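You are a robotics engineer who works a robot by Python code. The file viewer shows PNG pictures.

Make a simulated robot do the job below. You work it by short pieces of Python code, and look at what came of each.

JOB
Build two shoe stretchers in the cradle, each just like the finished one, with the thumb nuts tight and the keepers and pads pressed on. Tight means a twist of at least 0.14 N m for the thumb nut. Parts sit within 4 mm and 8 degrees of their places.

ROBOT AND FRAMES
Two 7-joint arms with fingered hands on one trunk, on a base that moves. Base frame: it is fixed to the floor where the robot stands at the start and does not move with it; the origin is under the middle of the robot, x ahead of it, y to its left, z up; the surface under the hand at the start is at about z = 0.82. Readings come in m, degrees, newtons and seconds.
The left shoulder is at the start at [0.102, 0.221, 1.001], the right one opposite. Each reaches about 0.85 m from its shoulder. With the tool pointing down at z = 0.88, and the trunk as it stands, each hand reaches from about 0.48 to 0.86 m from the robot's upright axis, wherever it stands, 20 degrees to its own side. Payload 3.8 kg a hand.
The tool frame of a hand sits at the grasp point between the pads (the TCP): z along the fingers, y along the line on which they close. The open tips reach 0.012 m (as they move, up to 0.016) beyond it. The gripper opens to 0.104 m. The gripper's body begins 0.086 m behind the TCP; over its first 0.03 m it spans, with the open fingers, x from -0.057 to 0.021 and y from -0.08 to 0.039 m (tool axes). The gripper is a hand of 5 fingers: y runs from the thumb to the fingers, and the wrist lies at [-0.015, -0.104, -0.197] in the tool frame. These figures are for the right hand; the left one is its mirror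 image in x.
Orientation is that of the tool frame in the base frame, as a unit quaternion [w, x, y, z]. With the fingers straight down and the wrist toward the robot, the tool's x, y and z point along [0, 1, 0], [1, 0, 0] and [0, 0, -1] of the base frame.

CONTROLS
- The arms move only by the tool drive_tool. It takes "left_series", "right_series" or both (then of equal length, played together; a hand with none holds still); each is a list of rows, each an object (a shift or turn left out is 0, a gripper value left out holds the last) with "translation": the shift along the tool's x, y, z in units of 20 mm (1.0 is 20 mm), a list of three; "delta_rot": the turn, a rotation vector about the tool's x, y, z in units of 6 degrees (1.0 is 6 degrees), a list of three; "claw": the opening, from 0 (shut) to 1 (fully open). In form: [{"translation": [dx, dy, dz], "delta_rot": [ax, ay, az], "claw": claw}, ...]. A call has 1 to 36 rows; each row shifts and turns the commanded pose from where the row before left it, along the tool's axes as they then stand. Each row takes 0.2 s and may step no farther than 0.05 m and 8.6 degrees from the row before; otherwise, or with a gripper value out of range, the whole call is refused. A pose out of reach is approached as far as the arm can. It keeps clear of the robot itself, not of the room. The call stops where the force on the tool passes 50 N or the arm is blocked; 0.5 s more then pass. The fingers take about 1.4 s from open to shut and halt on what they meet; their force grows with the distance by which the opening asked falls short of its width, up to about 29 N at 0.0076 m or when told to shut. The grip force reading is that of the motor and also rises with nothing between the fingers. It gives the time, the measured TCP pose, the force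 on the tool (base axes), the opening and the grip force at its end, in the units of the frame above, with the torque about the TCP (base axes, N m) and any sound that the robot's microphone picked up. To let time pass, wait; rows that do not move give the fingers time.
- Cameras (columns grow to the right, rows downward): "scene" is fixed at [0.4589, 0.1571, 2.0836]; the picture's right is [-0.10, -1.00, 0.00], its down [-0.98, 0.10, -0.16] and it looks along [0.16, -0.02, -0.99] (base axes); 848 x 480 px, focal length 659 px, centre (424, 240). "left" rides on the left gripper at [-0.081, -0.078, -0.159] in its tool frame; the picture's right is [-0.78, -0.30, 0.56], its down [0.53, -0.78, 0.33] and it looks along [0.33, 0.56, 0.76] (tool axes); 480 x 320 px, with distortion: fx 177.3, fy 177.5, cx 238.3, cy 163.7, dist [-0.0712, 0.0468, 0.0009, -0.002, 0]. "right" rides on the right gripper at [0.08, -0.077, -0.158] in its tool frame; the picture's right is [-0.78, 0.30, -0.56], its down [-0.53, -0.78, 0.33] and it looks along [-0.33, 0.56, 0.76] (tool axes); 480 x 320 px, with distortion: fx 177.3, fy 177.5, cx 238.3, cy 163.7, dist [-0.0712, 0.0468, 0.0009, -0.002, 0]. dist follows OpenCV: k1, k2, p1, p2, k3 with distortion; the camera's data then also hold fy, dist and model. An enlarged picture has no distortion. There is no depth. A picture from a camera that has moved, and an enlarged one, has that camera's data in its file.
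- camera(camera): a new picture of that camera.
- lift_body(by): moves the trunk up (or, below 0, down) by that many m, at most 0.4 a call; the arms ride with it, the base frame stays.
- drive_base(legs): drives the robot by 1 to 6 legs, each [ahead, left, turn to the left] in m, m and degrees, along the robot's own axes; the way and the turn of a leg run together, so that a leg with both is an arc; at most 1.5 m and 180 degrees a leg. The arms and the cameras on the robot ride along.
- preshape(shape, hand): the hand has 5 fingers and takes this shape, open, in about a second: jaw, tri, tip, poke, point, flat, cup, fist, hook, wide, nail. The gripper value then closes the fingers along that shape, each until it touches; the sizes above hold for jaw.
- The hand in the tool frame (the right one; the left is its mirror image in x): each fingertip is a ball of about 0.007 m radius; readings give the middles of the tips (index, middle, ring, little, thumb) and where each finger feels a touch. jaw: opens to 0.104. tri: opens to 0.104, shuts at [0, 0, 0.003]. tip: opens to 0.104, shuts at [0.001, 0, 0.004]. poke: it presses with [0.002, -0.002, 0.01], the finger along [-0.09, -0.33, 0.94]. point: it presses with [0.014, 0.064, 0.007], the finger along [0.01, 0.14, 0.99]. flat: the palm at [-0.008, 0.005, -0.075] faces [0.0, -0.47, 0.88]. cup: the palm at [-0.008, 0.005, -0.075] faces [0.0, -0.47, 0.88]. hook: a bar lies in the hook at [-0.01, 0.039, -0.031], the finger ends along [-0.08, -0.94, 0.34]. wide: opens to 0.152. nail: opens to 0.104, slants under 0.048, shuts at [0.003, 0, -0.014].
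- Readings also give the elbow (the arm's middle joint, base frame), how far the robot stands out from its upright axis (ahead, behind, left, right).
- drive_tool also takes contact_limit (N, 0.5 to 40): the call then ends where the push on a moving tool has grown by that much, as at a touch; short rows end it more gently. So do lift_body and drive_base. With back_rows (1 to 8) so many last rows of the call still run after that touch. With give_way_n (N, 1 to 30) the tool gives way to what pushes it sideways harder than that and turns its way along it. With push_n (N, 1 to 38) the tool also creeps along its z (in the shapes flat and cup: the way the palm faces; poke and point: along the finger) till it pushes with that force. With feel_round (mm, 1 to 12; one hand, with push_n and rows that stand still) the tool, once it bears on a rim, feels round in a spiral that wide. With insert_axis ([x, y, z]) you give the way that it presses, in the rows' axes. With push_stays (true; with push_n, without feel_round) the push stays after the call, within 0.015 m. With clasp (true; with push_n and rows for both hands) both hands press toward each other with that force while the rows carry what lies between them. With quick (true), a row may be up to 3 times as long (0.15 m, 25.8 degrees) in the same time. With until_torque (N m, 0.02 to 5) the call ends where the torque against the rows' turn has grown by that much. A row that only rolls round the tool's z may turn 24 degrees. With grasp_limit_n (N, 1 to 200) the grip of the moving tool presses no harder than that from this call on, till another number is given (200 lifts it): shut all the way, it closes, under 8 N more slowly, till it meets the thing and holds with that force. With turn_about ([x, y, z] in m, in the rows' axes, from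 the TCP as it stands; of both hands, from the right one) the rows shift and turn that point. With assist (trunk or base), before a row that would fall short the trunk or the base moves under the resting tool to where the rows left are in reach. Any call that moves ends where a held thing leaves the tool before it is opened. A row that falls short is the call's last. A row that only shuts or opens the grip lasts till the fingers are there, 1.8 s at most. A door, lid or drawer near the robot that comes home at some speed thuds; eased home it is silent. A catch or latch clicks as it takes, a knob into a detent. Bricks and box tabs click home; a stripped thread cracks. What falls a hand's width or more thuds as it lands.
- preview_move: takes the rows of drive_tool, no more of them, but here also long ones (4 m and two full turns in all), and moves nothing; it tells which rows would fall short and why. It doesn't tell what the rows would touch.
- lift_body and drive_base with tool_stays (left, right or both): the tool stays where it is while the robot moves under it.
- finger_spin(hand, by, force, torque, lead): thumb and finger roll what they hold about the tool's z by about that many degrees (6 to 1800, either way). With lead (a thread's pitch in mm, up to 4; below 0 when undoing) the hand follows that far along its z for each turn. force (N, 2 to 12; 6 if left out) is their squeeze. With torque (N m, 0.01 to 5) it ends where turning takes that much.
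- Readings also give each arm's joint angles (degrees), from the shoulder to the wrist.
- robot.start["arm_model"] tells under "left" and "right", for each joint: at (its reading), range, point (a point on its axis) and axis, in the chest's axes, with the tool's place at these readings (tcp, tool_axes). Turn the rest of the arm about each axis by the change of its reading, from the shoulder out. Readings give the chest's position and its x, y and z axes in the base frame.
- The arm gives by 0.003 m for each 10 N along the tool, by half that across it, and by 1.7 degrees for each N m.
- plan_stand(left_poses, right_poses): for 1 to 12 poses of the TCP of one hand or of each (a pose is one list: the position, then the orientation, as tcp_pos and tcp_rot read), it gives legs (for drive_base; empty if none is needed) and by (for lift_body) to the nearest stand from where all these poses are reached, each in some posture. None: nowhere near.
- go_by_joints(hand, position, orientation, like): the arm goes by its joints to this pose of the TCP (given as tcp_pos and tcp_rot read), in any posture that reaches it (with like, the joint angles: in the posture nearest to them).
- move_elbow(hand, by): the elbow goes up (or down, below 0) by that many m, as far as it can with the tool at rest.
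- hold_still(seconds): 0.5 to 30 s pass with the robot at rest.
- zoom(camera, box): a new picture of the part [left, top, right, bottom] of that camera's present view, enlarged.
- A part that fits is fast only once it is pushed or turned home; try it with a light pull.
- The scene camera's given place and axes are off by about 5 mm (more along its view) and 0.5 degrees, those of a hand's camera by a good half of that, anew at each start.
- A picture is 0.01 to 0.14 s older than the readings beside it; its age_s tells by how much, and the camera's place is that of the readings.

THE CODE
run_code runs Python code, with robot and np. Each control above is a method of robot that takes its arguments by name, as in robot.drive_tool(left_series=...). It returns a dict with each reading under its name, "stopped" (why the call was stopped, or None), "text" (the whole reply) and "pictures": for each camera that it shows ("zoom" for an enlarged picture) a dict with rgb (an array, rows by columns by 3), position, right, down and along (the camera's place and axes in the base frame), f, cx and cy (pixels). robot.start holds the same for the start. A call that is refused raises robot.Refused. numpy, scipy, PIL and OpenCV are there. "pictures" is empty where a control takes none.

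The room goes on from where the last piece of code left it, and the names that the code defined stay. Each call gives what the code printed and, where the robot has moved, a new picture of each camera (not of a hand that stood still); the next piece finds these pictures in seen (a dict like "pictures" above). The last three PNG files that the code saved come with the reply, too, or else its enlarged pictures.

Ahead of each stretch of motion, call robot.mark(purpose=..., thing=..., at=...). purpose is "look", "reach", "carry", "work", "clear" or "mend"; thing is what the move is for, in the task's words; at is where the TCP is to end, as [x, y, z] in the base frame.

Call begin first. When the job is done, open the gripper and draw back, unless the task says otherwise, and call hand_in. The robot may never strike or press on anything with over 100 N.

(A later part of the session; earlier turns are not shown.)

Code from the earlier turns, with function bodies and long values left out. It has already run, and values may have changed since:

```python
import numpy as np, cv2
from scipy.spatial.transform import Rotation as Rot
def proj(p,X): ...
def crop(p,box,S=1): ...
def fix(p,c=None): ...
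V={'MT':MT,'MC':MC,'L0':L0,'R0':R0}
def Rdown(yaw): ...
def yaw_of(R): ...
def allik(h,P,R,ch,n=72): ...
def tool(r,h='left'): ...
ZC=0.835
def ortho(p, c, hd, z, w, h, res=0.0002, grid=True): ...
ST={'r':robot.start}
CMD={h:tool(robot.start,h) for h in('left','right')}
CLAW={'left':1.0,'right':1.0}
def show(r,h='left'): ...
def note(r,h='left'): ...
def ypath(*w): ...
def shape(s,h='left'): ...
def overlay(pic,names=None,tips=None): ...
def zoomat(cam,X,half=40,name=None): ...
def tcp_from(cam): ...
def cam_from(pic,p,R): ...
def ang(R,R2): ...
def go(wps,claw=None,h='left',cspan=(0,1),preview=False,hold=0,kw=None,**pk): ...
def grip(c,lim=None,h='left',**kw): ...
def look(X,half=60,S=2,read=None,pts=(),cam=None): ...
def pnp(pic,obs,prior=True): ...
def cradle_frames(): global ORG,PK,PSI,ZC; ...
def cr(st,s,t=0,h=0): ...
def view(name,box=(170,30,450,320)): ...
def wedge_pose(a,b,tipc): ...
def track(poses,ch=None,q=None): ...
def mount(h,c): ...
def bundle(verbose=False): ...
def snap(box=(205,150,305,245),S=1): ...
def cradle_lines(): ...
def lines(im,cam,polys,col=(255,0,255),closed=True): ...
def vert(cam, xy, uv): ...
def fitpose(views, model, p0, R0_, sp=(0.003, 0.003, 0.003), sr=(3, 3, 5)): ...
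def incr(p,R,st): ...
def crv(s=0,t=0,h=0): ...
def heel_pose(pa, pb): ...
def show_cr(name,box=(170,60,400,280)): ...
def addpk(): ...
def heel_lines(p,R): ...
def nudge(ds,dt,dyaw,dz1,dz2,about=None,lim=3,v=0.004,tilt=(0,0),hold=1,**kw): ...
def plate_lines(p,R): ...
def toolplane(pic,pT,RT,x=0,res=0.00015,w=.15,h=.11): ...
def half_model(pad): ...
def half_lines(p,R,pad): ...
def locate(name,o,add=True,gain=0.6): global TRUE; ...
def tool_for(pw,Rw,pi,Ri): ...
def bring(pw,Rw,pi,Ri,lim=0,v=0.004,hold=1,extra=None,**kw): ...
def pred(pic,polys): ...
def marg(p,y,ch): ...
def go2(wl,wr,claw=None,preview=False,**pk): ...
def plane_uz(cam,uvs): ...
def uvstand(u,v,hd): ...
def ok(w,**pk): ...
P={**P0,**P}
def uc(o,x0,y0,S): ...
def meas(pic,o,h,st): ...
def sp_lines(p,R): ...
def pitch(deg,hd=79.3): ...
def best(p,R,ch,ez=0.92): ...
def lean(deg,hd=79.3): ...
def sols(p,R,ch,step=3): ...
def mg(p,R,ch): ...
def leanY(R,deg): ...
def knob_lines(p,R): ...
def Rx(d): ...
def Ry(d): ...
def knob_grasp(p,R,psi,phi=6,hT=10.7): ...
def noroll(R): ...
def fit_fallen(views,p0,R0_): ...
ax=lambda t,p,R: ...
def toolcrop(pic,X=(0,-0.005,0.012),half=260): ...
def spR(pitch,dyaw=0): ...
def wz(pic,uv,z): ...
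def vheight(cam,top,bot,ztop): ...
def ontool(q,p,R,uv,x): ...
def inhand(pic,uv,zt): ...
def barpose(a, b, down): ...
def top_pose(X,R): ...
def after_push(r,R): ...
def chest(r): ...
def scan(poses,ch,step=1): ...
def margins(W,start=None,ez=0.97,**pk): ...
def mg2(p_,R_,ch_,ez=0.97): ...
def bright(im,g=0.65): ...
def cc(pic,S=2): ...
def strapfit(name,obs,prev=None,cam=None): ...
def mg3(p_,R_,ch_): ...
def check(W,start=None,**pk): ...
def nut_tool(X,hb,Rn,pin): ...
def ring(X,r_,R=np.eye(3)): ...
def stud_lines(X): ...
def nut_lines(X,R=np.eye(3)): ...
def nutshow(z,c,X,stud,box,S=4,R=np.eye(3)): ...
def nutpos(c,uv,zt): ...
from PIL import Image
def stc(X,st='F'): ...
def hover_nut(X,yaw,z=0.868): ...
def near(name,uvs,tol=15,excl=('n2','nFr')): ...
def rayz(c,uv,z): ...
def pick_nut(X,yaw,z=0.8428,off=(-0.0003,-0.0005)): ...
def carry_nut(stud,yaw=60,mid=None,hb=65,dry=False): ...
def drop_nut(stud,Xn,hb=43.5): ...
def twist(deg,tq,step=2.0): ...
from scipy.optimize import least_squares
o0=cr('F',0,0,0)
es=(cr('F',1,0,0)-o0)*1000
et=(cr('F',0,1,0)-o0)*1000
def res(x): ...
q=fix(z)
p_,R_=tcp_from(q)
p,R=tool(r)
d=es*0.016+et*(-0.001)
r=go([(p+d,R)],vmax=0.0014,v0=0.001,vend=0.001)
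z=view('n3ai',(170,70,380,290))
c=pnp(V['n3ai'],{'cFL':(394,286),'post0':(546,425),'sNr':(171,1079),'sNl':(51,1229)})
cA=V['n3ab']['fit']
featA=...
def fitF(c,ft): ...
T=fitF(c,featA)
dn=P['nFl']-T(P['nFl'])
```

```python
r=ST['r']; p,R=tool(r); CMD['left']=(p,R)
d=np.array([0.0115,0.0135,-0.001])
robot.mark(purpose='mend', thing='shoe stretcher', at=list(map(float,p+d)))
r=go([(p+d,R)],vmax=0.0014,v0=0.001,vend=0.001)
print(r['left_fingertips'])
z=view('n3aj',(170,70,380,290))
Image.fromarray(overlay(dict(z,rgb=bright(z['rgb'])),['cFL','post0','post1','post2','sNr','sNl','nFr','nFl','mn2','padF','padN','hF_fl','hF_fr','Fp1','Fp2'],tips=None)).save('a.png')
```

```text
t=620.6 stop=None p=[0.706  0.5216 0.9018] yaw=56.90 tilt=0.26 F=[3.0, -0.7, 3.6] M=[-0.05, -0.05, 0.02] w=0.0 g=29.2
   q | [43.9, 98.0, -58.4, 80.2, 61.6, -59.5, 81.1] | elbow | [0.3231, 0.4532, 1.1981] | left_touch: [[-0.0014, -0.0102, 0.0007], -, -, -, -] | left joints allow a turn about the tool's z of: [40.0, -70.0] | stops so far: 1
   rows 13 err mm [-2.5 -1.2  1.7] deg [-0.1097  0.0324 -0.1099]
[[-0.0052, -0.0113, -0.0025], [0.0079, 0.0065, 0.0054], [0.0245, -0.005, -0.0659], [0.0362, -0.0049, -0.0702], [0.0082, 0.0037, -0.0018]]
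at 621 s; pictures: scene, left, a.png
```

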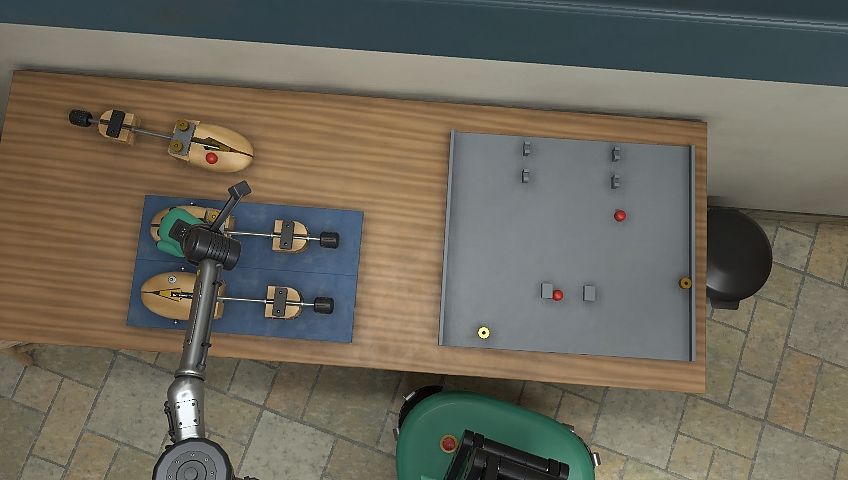

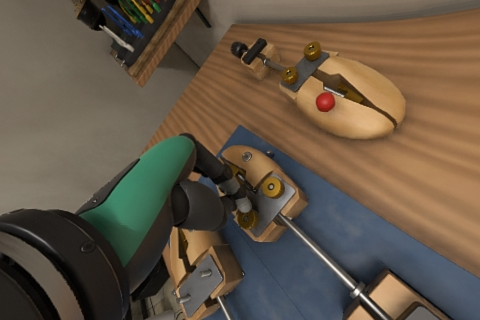

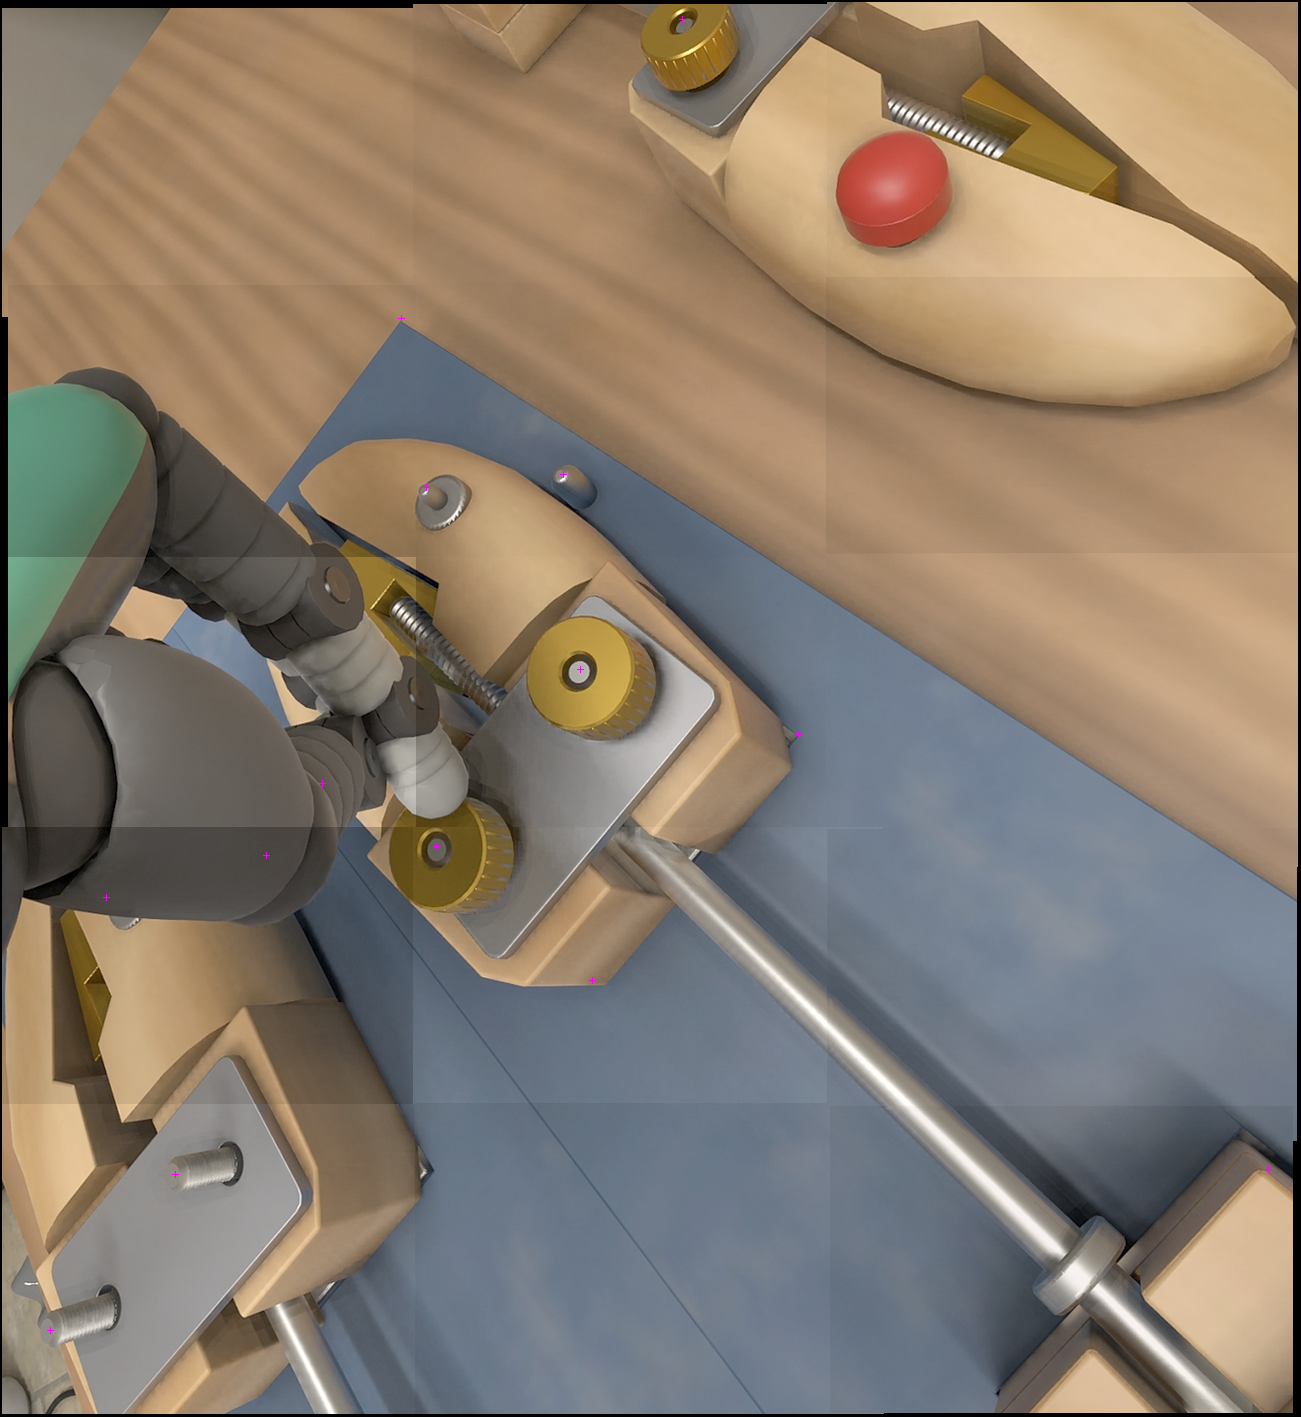

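```python
r=ST['r']; ch=chest(r); p0,R0_=CMD['left']
Rn=Rdown(112)
hov=np.r_[P['nFl'][:2],ZC+0.080]
W=[(p0+[0.003,0.001,0.004],R0_),(p0+[0.003,0.001,0.02],Rdown(60)),(hov,Rn)]
if check(W,rad=0.004)>10 and ok(W,rad=0.004):
    robot.mark(purpose='mend', thing='thumb nut', at=list(map(float,hov)))
    r=go(W,rad=0.006)
    r=shape('tip')
    r=go([(hov-[0,0,0.005],Rn)],claw=0.3,hold=6)
    print(r['left_fingertips'])
    z=view('n3ak',(170,70,380,290))
    Image.fromarray(overlay(dict(z,rgb=bright(z['rgb'])),['cFL','post0','post1','post2','sNr','sNl','nFr','nFl','mn2','padF','padN','hF_fl','hF_fr','Fp1','Fp2'],tips=None)).save('a.png')
```

```text
margins [51, 49, 47, 44, 41, 39, 37, 37, 37, 38] lowest elbow 0.974
10 rows: every row is in reach
t=623.1 stop=None p=[0.6917 0.5053 0.9184] yaw=111.79 tilt=0.26 F=[1.0, 0.7, 0.1] M=[-0.06, 0.0, -0.01] w=0.0 g=29.2
   q | [54.0, 76.7, -46.3, 61.5, 48.1, -104.7, 114.4] | elbow | [0.3902, 0.4119, 1.1333] | left joints allow a turn about the tool's z of: [100.0, -30.0] | stops so far: 1
   rows 10 err mm [-1.7278 -0.7302 -1.1302] deg [-0.1562  0.2031 -0.2116]
t=624.0 stop=None p=[0.69   0.5052 0.9171] yaw=111.68 tilt=0.26 F=[1.1, -0.4, 0.3] M=[-0.01, 0.0, 0.01] w=0.0946 g=0.1
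   q | [54.0, 76.7, -46.3, 61.6, 48.1, -104.8, 114.3] | elbow | [0.3902, 0.4119, 1.1333] | stops so far: 1
[[-0.0007, 0.0547, 0.0032], [0.0089, -0.0051, -0.0441], [0.0252, -0.0068, -0.0574], [0.0371, -0.0088, -0.0649], [0.0041, -0.056, 0.0026]]
t=626.0 stop=None p=[0.6914 0.5051 0.9139] yaw=111.68 tilt=0.26 F=[-0.1, -0.3, -0.2] M=[-0.02, 0.0, 0.02] w=0.0304 g=0.0
   q | [53.6, 76.5, -46.4, 61.2, 48.2, -104.2, 114.5] | elbow | [0.387, 0.4086, 1.1334] | left_mean force: [0.01, -0.04, -0.28] | right_mean force: [-0.14, -0.03, 0.09] | left joints allow a turn about the tool's z of: [100.0, -30.0] | stops so far: 1
   rows 7 err mm [-2.0278 -0.9302 -0.6302] deg [-0.1562  0.2031 -0.3242]
[[-0.0001, 0.0218, 0.0041], [0.0087, -0.0041, -0.0471], [0.0247, -0.0078, -0.0552], [0.0358, -0.0087, -0.0608], [0.0001, -0.0225, 0.0034]]
at 626 s; pictures: scene, left, a.png
```

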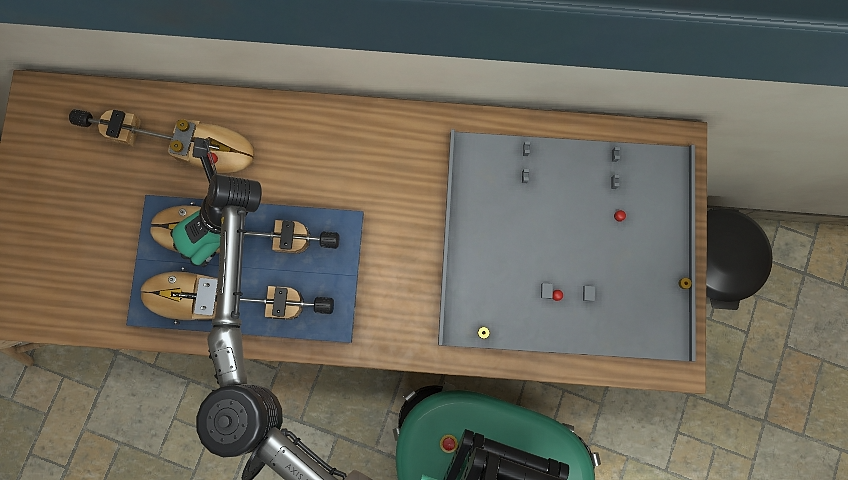

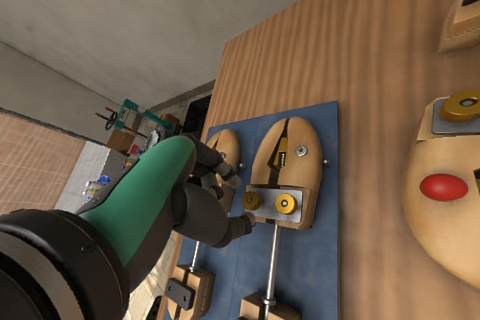

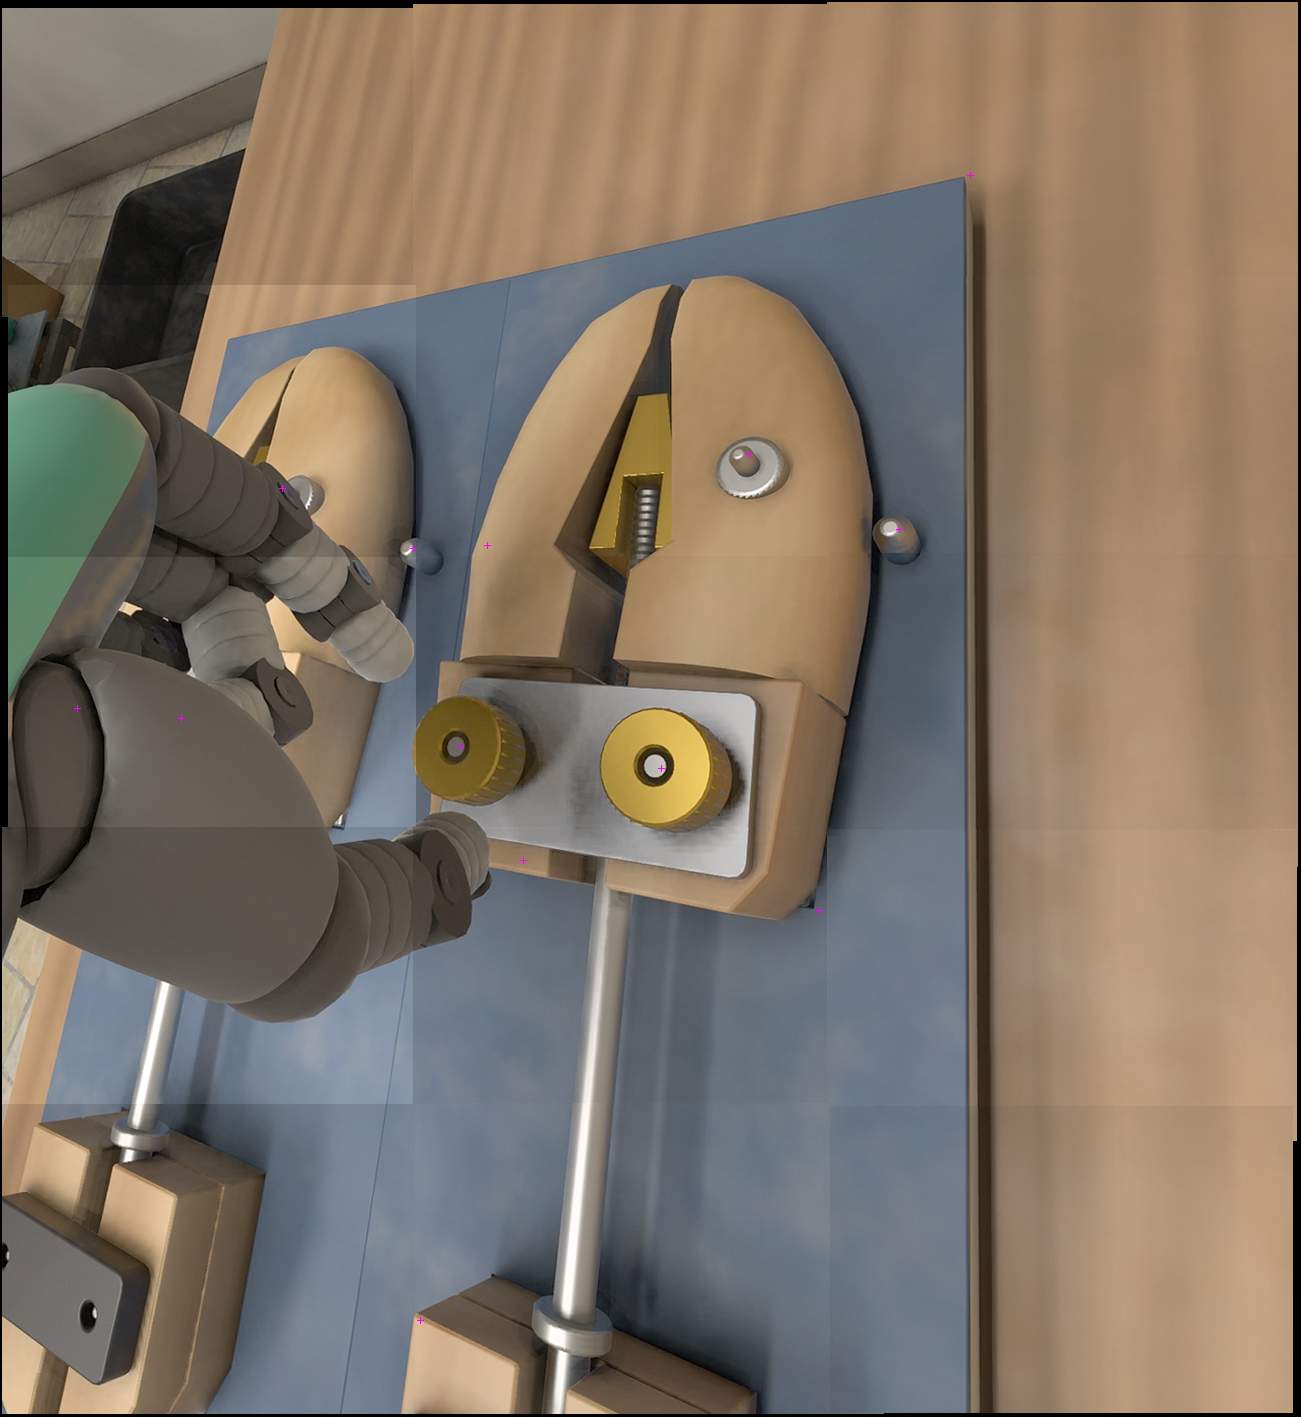

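```python
c=locate('n3ak',{'cFL':(965,178),'post0':(890,528),'post2':(407,549),'cNL':(229,340),'nFr':(654,765),'nFl':(454,746)},add=False,gain=1.0)
X=rayz(c,(454,746),ZC+0.058); print(stc(X))
Rn=Rdown(112); tg=np.r_[X[:2],ZC+0.056]-Rn@np.array([0.0004,-0.0003,0])
robot.mark(purpose='mend', thing='thumb nut', at=list(map(float,tg)))
r=go([(tg,Rn)],vmax=0.006,kw=dict(contact_limit=3))
def nut_in_hand(name,zt=None):
    # hole centre found from the dark ring round the stud tip
    z=view(name,(190,150,300,260)); q=fix(z); return z,q
z,q=nut_in_hand('n3al')
Image.fromarray(bright(crop(z,(190,170,400,380),5)['rgb'])).save('a.png')
```

```text
pnp res [-1.9, -0.7, 1.2, 1.5, 2.1, -0.4, -0.7, -0.5, -0.4, 0.9, 0.1, -0.9] d [ 1.1291  0.4475 -1.0344] [ 0.0878  0.0095 -0.0208]
  vision tcp [0.6916 0.5042 0.9133] yaw 111.67 minus cmd [-1.8773 -1.8088 -1.2799] [-0.1999  0.2694 -0.3305] minus reading [ 0.1505 -0.8786 -0.6497]
[-0.7 21.7 58. ]
t=627.2 stop=None p=[0.6942 0.5068 0.8947] yaw=112.15 tilt=0.36 F=[0.1, 0.8, 0.5] M=[0.0, 0.0, 0.0] w=0.0313 g=0.1
   q | [52.1, 75.2, -46.6, 59.5, 47.9, -101.9, 115.9] | elbow | [0.3886, 0.4063, 1.127] | left joints allow a turn about the tool's z of: [90.0, -30.0] | stops so far: 1
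   rows 4 err mm [ 0.5406  0.5288 -0.8302] deg [ 0.1781 -0.3157  0.1477]
at 627 s; pictures: scene, left, a.png
```

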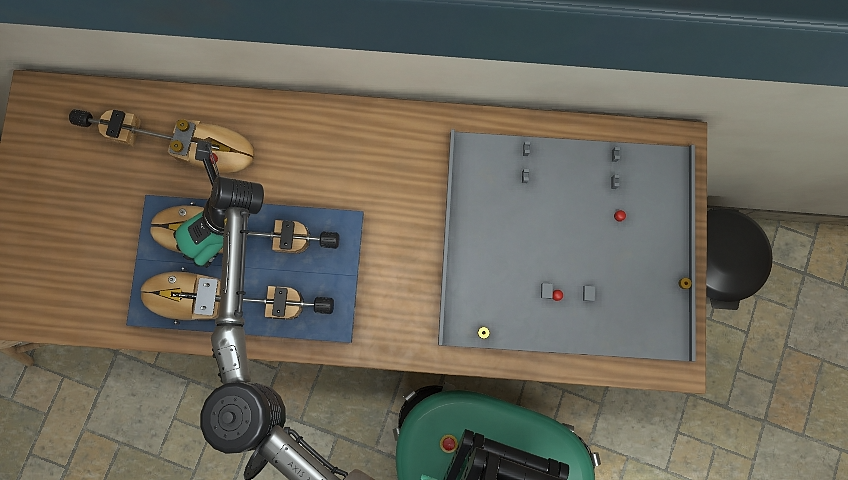

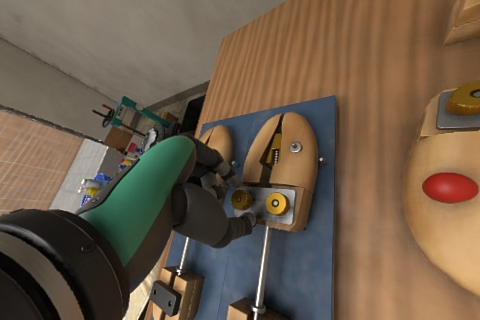

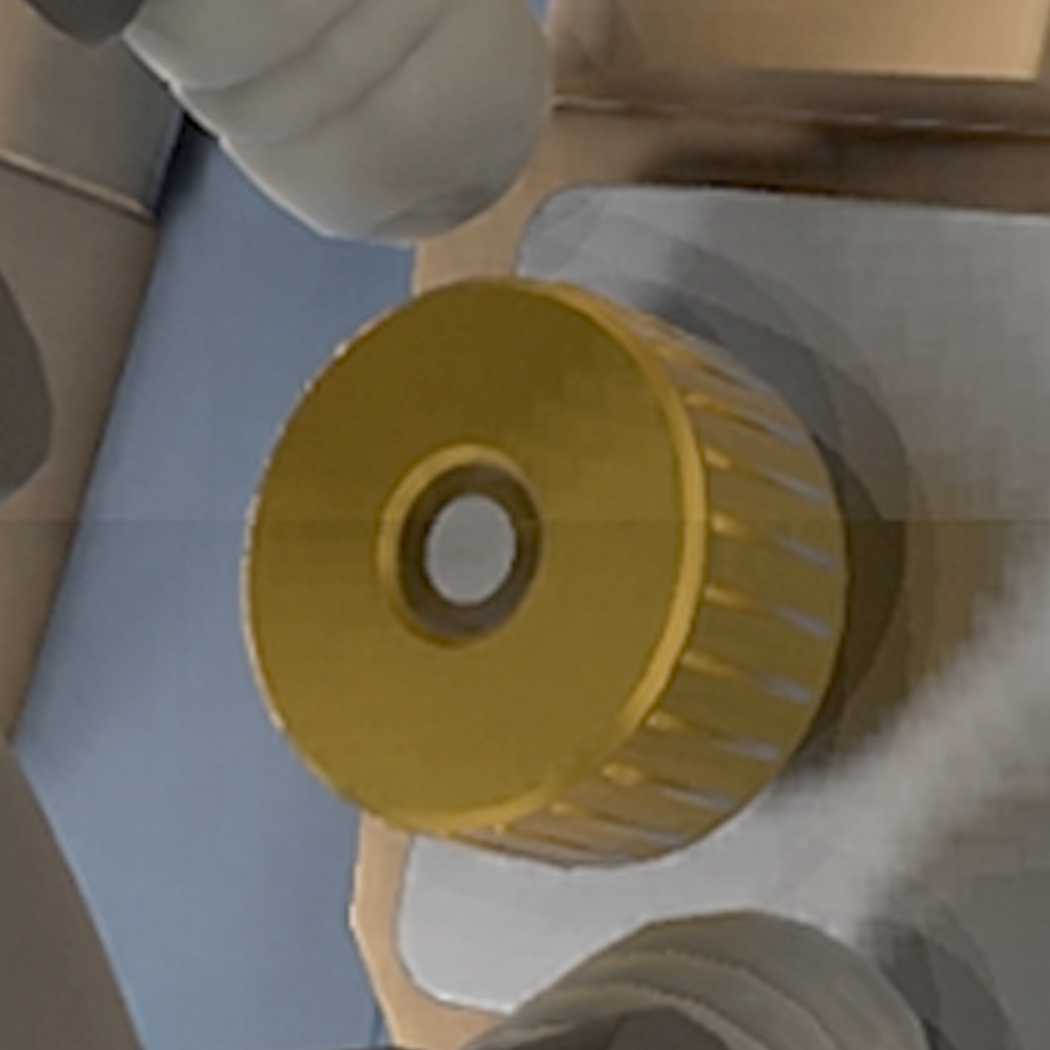

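```python
def inhand2(name,uv,zt):
    return nutpos(fix(V[name]),uv,zt)[1]*1000
print('now',inhand2('n3al',(282.2,279),-0.003),'first nut under torque',inhand2('sp3',(284.8,274.8),-0.002),inhand2('sp4',(284.8,274),-0.002),'failed',inhand2('n3u',(270,278.5),-0.002))
r=robot.drive_tool(left_series=[{'claw':0.0},{}],grasp_limit_n=24); CLAW['left']=0; note(r); print(r['left_fingertips'])
z,q=nut_in_hand('n3am')
Image.fromarray(bright(crop(z,(190,170,400,380),5)['rgb'])).save('a.png')
```

```text
now [ 0.1127 -0.508  -3.    ] first nut under torque [-0.1717  0.4464 -2.    ] [-0.2263  0.5891 -2.    ] failed [ 3.1096  1.3893 -2.    ]
t=628.9 stop=None p=[0.6939 0.507  0.8945] yaw=112.15 tilt=0.41 F=[-0.5, 0.7, -0.4] M=[0.0, 0.04, 0.01] w=0.0129 g=24.1
   q | [52.1, 75.2, -46.7, 59.5, 47.9, -101.9, 115.9] | elbow | [0.3886, 0.4063, 1.127] | left_mean force: [-0.05, 0.13, 0.1] | left_touch: [[-0.0014, 0.0091, 0.0033], -, -, -, [0.0001, -0.0107, 0.0031]] | right_mean force: [0.02, -0.04, 0.16] | left joints allow a turn about the tool's z of: [90.0, -30.0] | stops so far: 1
[[-0.0018, 0.0118, 0.0042], [0.0089, -0.0026, -0.0534], [0.0242, -0.0072, -0.0622], [0.0361, -0.0071, -0.0679], [-0.0002, -0.0156, 0.0022]]
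at 629 s; pictures: scene, left, a.png
```

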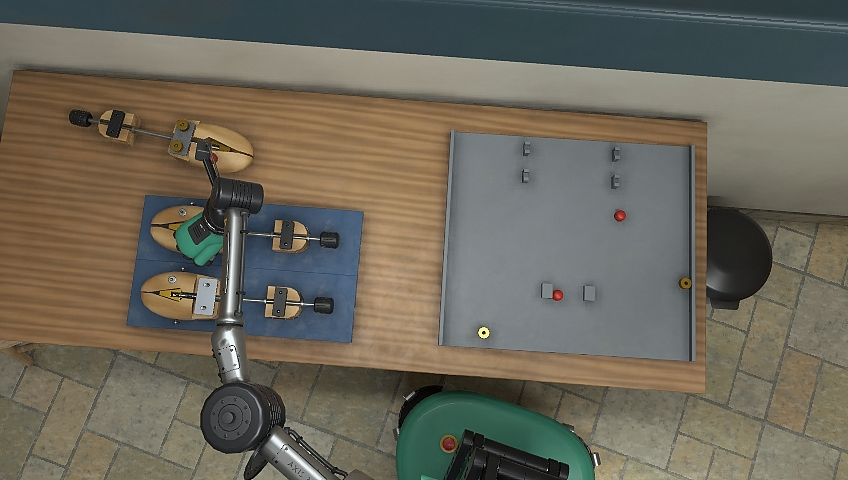

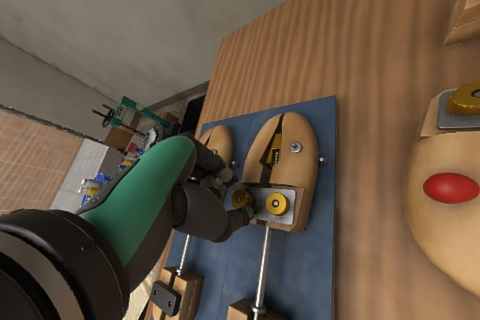

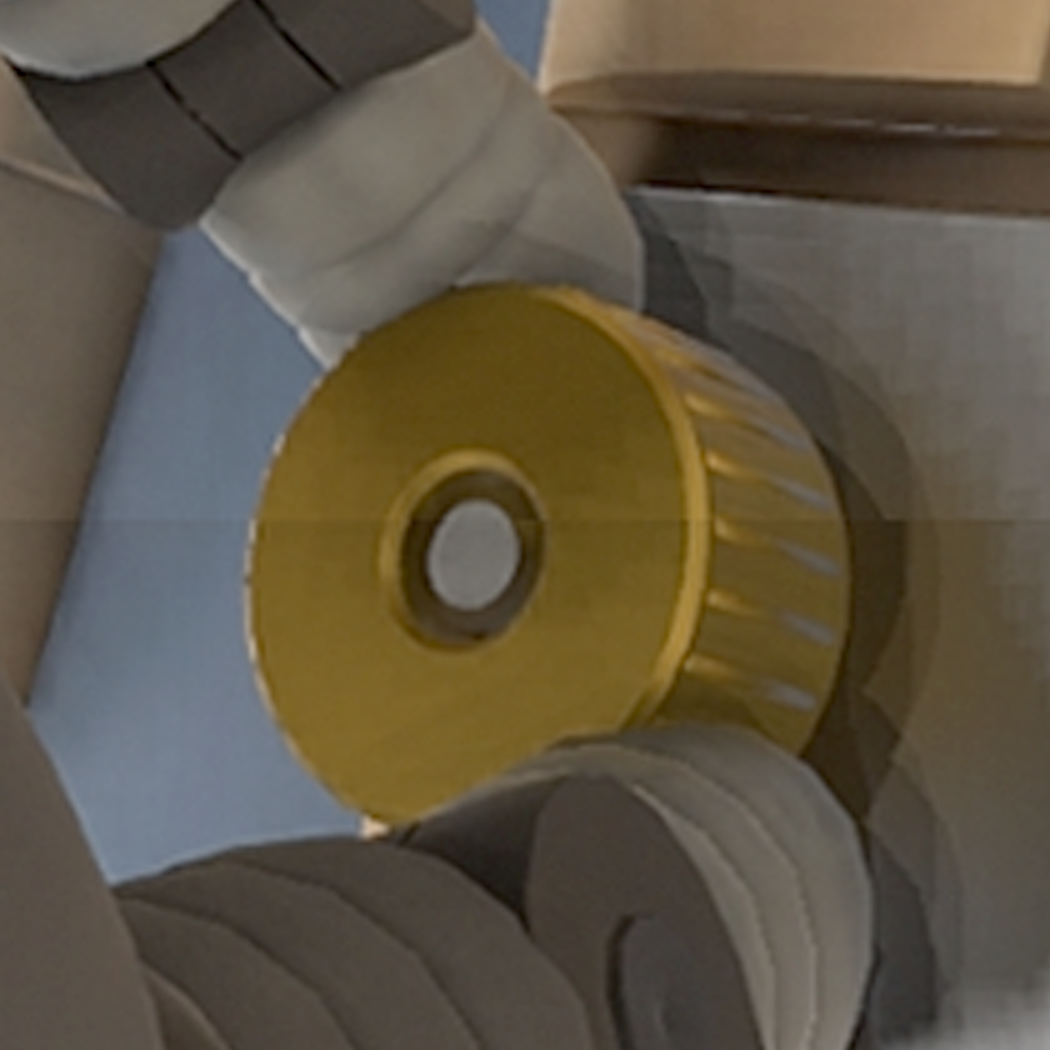

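```python
def tw(deg,name,lim=None,step=2.0):
    n=int(round(deg/step)); kw={} if lim is None else dict(grasp_limit_n=lim)
    r=robot.drive_tool(left_series=[{'delta_rot':[0,0,step/6]}]*n, until_torque=0.3, **kw); note(r); print('   tips',r['left_fingertips'][0],r['left_fingertips'][4])
    p0,R0_=CMD['left']
    CMD['left']=(p0,Rdown(yaw_of(R0_)-n*step)) if not r['stopped'] else tool(r)
    view(name,(190,150,300,260)); return r
def pair(n1,n2,box=(195,175,395,375)):
    Image.fromarray(np.hstack([bright(crop(V[n],box,4)['rgb']) for n in (n1,n2)])).save('a.png')
robot.mark(purpose='work', thing='thumb nut', at=list(map(float,tg)))
r=tw(12,'n3an'); pair('n3am','n3an')
```

```text
t=630.6 stop=None p=[0.6931 0.5072 0.8959] yaw=100.56 tilt=0.26 F=[-0.4, -0.3, -0.1] M=[0.0, 0.01, 0.07] w=0.0128 g=24.4
   q | [47.0, 81.3, -47.3, 68.1, 51.2, -95.0, 111.0] | elbow | [0.3706, 0.4256, 1.1438] | left_touch: [[-0.001, 0.0087, 0.004], -, -, -, [-0.0028, -0.0109, 0.0031]] | left joints allow a turn about the tool's z of: [80.0, -40.0] | stops so far: 1
   tips [-0.0018, 0.0118, 0.0042] [-0.003, -0.0163, 0.0031]
at 631 s; pictures: scene, left, a.png
```

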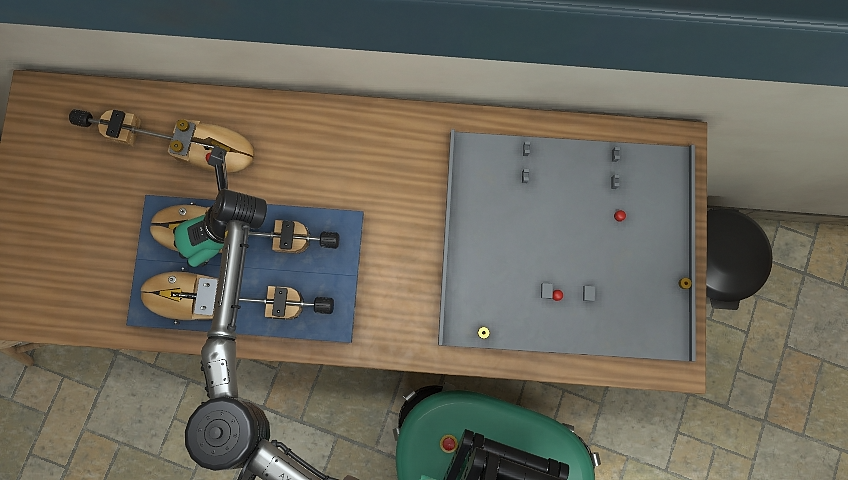

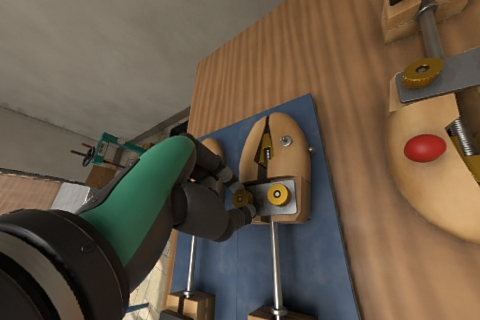

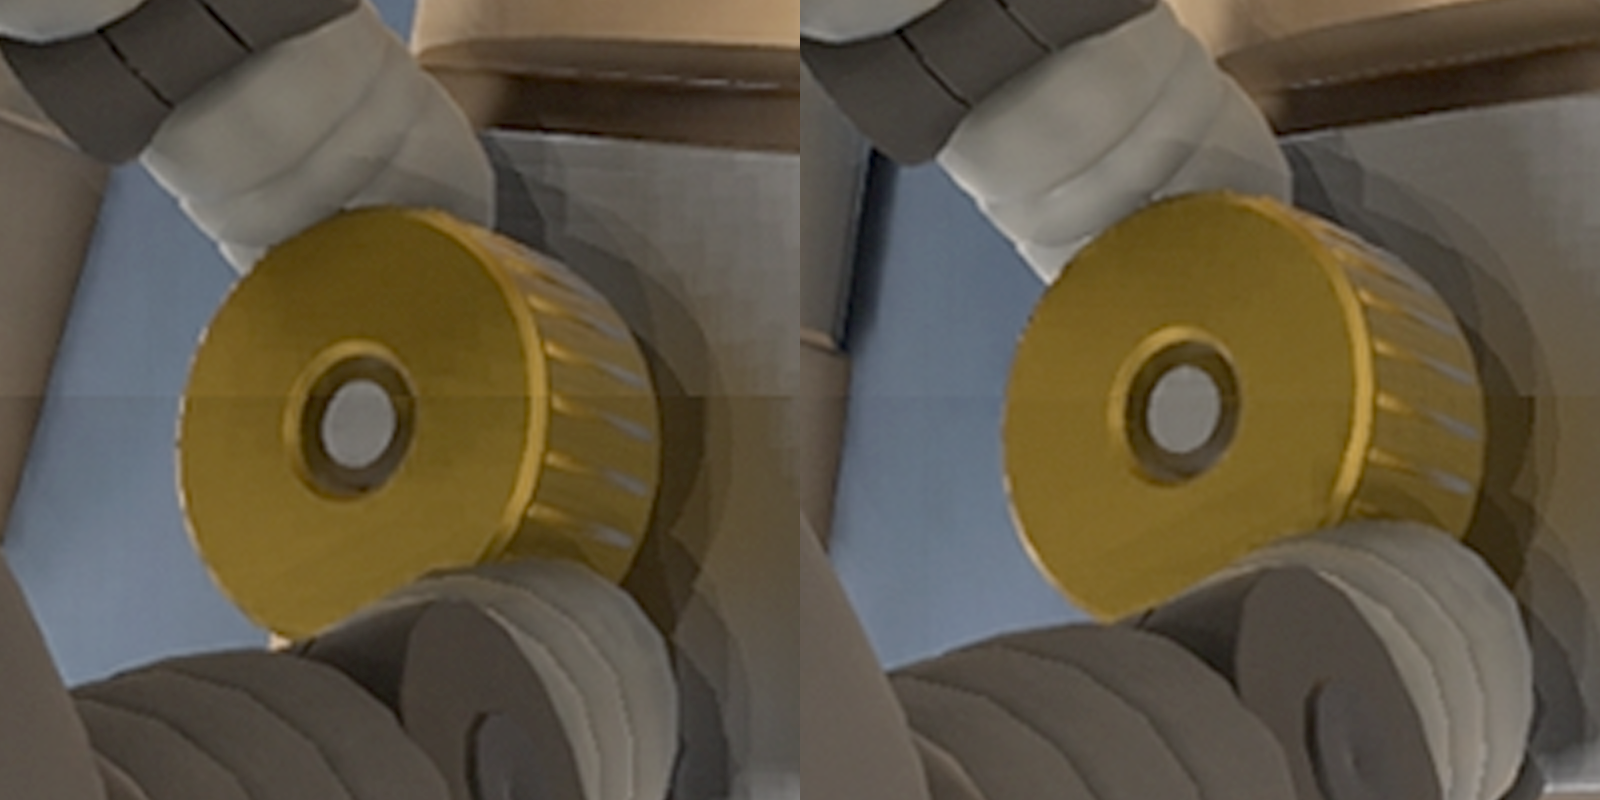

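```python
r=tw(8,'n3ao'); pair('n3an','n3ao')
```

```text
t=631.7 stop=None p=[0.6931 0.5074 0.8957] yaw=92.52 tilt=0.11 F=[-1.9, -0.7, -0.5] M=[0.05, 0.03, 0.21] w=0.0129 g=24.5
   q | [44.3, 85.2, -48.1, 72.5, 53.5, -89.4, 107.0] | elbow | [0.3616, 0.4341, 1.1528] | left_touch: [[-0.0005, 0.0101, 0.004], -, -, -, [-0.0035, -0.0102, 0.002]] | left joints allow a turn about the tool's z of: [70.0, -50.0] | stops so far: 1
   tips [-0.0018, 0.0118, 0.0042] [-0.0039, -0.015, 0.0035]
at 632 s; pictures: scene, left, a.png
```

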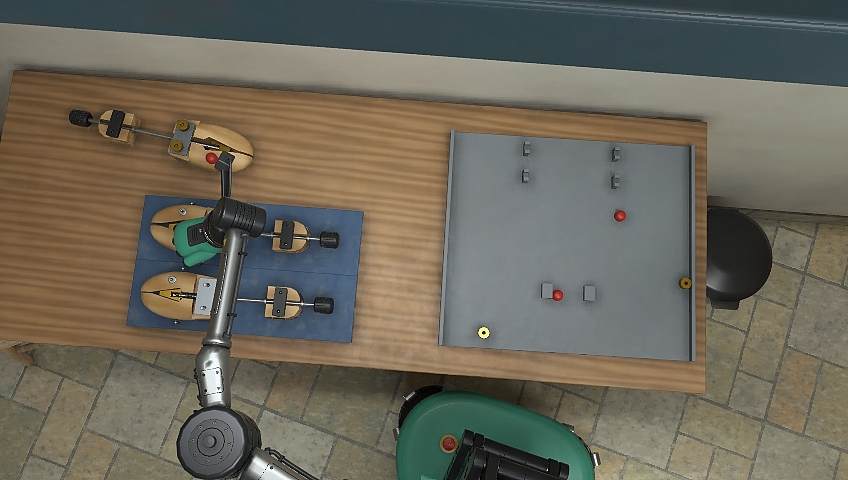

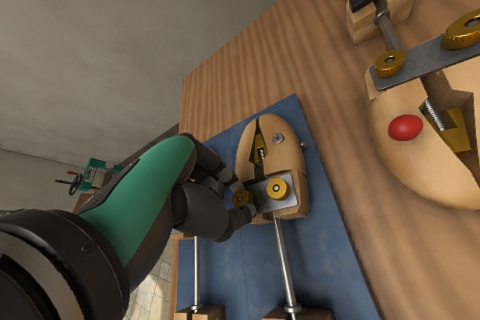

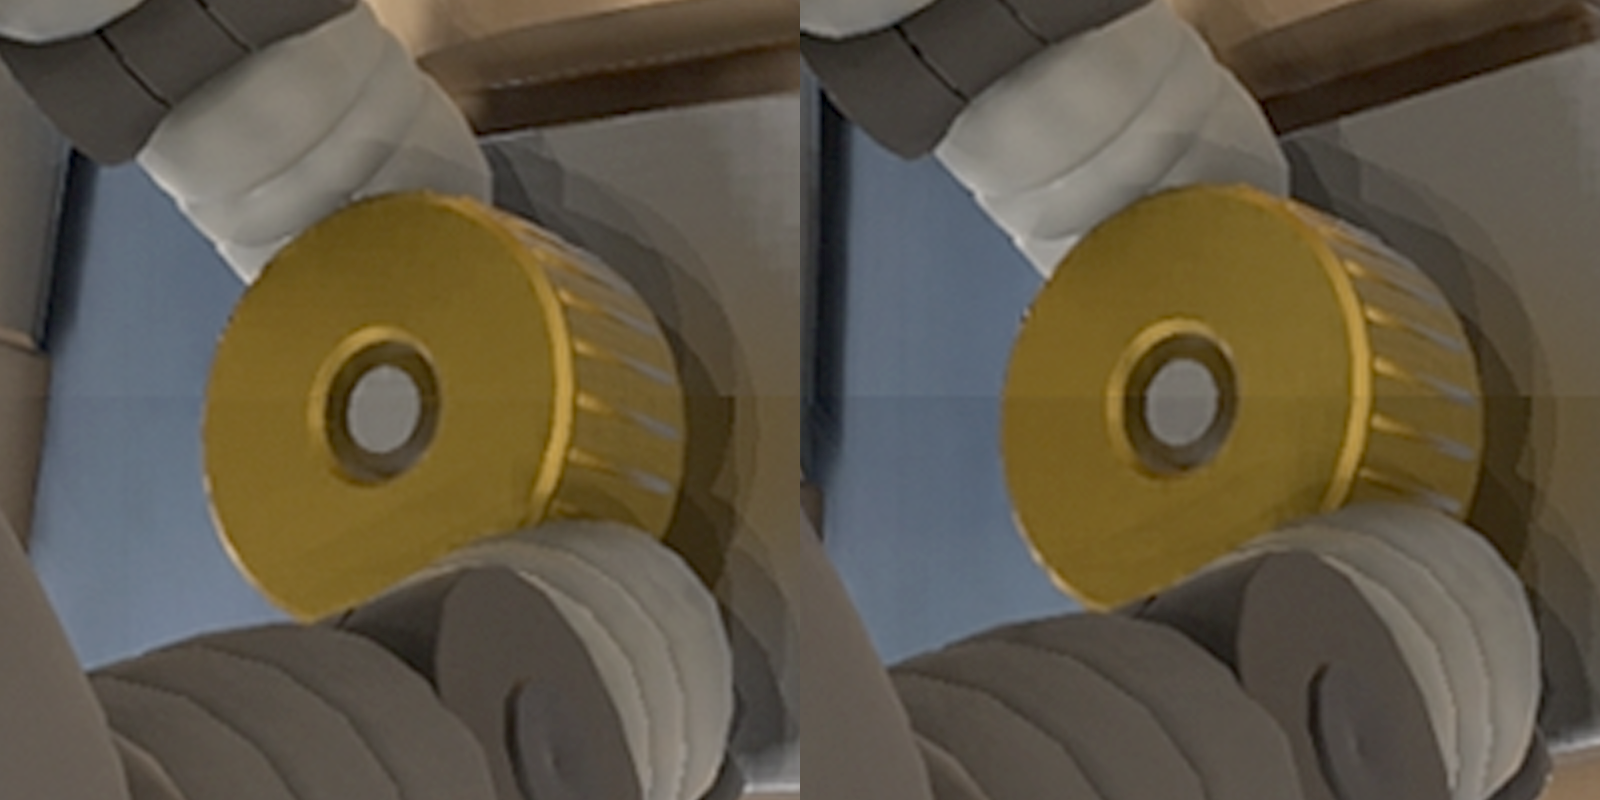

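```python
z=zoomat('scene',P['n4'],40); V['n4s']=z; q=fix(z)
print(proj(q,P['n4']))
Image.fromarray(overlay(dict(z,rgb=bright(z['rgb'])),['n4'])).save('a.png')
z=zoomat('scene',P['n1'],40); V['n1s']=z
Image.fromarray(overlay(dict(z,rgb=bright(z['rgb'])),['n1'])).save('b.png')
ch=chest(ST['r'])
for n,ys in (('n4',range(-25,6,5)),('n1',range(-40,141,15))):
  for zz in (0.843,0.875):
    out=[]
    for y in ys:
        Q,E,m=allik('left',np.r_[P[n][:2],zz],Rdown(y),ch,180); k=(Q[:,5]<0)&(E[:,2]>1.0)&(E[:,2]<1.27)
        if k.any():
            i=np.where(k)[0][m[k].argmax()]; out.append((y,int(m[i]),np.degrees(Q[i]).round().astype(int).tolist(),round(E[i,2],2)))
        else: out.append((y,-1))
    print(n,zz); [print('  ',o) for o in out]
```

```text
[425.3148 247.1315]
n4 0.843
   (-25, 17, [78, -6, -90, 61, 37, -71, 76], np.float64(1.09))
   (-20, 15, [78, -8, -89, 58, 36, -74, 80], np.float64(1.09))
   (-15, 12, [78, -10, -90, 56, 37, -76, 84], np.float64(1.09))
   (-10, 10, [78, -12, -90, 53, 36, -79, 87], np.float64(1.09))
   (-5, 7, [78, -15, -90, 49, 37, -81, 91], np.float64(1.09))
   (0, 5, [79, -18, -91, 44, 37, -82, 94], np.float64(1.1))
   (5, 1, [79, -21, -91, 39, 38, -84, 96], np.float64(1.1))
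n4 0.875
   (-25, 18, [82, -5, -90, 64, 41, -74, 76], np.float64(1.11))
   (-20, 16, [82, -7, -90, 61, 40, -76, 80], np.float64(1.11))
   (-15, 14, [83, -9, -91, 59, 41, -79, 84], np.float64(1.11))
   (-10, 11, [82, -11, -90, 56, 40, -81, 87], np.float64(1.11))
   (-5, 9, [82, -14, -89, 52, 39, -84, 90], np.float64(1.11))
   (0, 6, [82, -16, -90, 48, 40, -85, 94], np.float64(1.11))
   (5, 3, [82, -19, -90, 43, 41, -87, 96], np.float64(1.11))
n1 0.843
   (-40, 1, [25, 79, -50, 142, 28, -57, 58], np.float64(1.11))
   (-25, 0, [64, 76, -91, 143, 22, -69, 82], np.float64(1.13))
   (-10, 1, [80, 69, -107, 143, 23, -81, 101], np.float64(1.13))
   (5, 3, [83, 61, -109, 140, 28, -93, 117], np.float64(1.13))
   (20, 7, [81, 55, -106, 137, 36, -103, 131], np.float64(1.12))
   (35, 11, [95, 46, -117, 132, 52, -103, 151], np.float64(1.16))
   (50, 8, [95, 42, -115, 127, 62, -105, 163], np.float64(1.16))
   (65, 0, [84, 43, -102, 121, 66, -114, 171], np.float64(1.12))
   (80, -1)
   (95, 6, [96, 38, -113, 111, 90, -105, -166], np.float64(1.16))
   (110, 14, [100, 37, -117, 106, 100, -99, -157], np.float64(1.18))
   (125, 22, [104, 36, -123, 103, 110, -93, -150], np.float64(1.2))
   (140, 24, [104, 39, -123, 101, 116, -90, -142], np.float64(1.19))
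n1 0.875
   (-40, -1)
   (-25, -1)
   (-10, -1)
   (5, 0, [86, 63, -106, 144, 34, -95, 115], np.float64(1.14))
   (20, 4, [85, 56, -103, 140, 41, -105, 130], np.float64(1.14))
   (35, 9, [99, 48, -115, 135, 56, -105, 149], np.float64(1.18))
   (50, 9, [102, 43, -116, 129, 68, -106, 163], np.float64(1.19))
   (65, 0, [91, 43, -104, 124, 72, -115, 172], np.float64(1.15))
   (80, -1)
   (95, 6, [98, 39, -110, 113, 93, -108, -166], np.float64(1.18))
   (110, 14, [107, 37, -119, 109, 105, -100, -158], np.float64(1.21))
   (125, 21, [111, 36, -125, 105, 115, -94, -150], np.float64(1.22))
   (140, 23, [109, 40, -123, 103, 119, -92, -141], np.float64(1.22))
at 632 s; pictures: a.png, b.png
```

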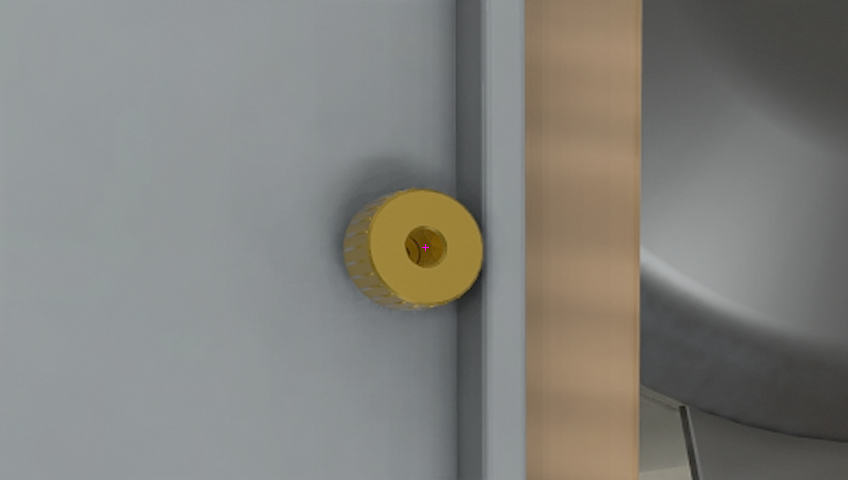

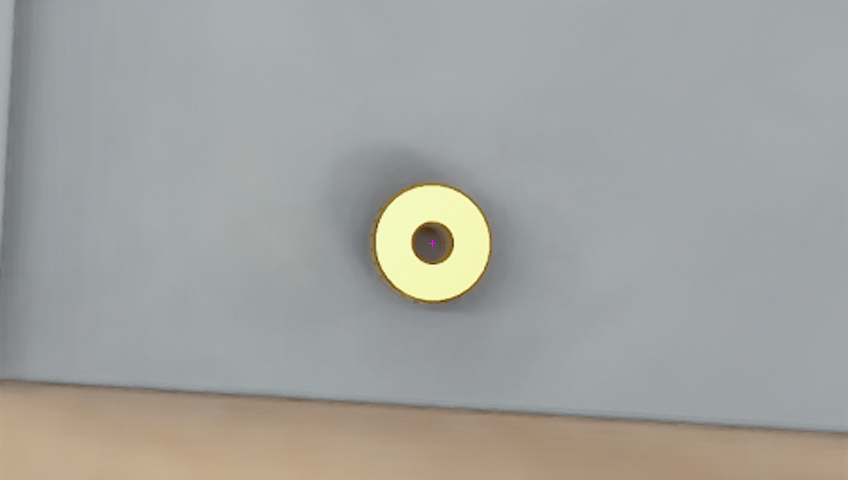

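```python
q=fix(V['n4s'])
A=rayz(q,(481,10),0.840); B=rayz(q,(485,470),0.840); d=A-B; print(A,B,np.degrees(np.arctan2(d[1],d[0])))
nrm=np.array([-d[1],d[0],0])/np.linalg.norm(d[:2]); X4=rayz(q,(426,247),0.844); print(X4,(X4-A)@nrm)
RIM=(A,nrm)
p0,R0_=CMD['left']; print(p0,yaw_of(R0_),tool(ST['r'])[0])
H=hover_nut(P['n4'],-12,z=0.868)
up=(p0+[0,0,0.05],Rdown(88))
W=[up,(np.r_[0.62,0.1,0.95],Rdown(25)),(np.r_[0.56,-0.29,0.93],Rdown(-15)),(H[0]+[0,0,0.025],Rdown(-13)),H]
print(check(W), ok(W))
```

```text
[ 0.5633 -0.3822  0.84  ] [ 0.4819 -0.3685  0.84  ] -9.550348702796992
[ 0.5221 -0.3632  0.844 ] 0.011844338523322947
[0.6937 0.5063 0.8955] 92.0 [0.6931 0.5074 0.8957]
margins [40, 38, 38, 37, 37, 35, 29, 25, 22, 20, 19, 20, 22, 25, 29, 32, 34, 36, 38, 34, 26, 17, 13, 12] lowest elbow 0.908
24 rows: every row is in reach
12 True
at 632 s; pictures: scene
```

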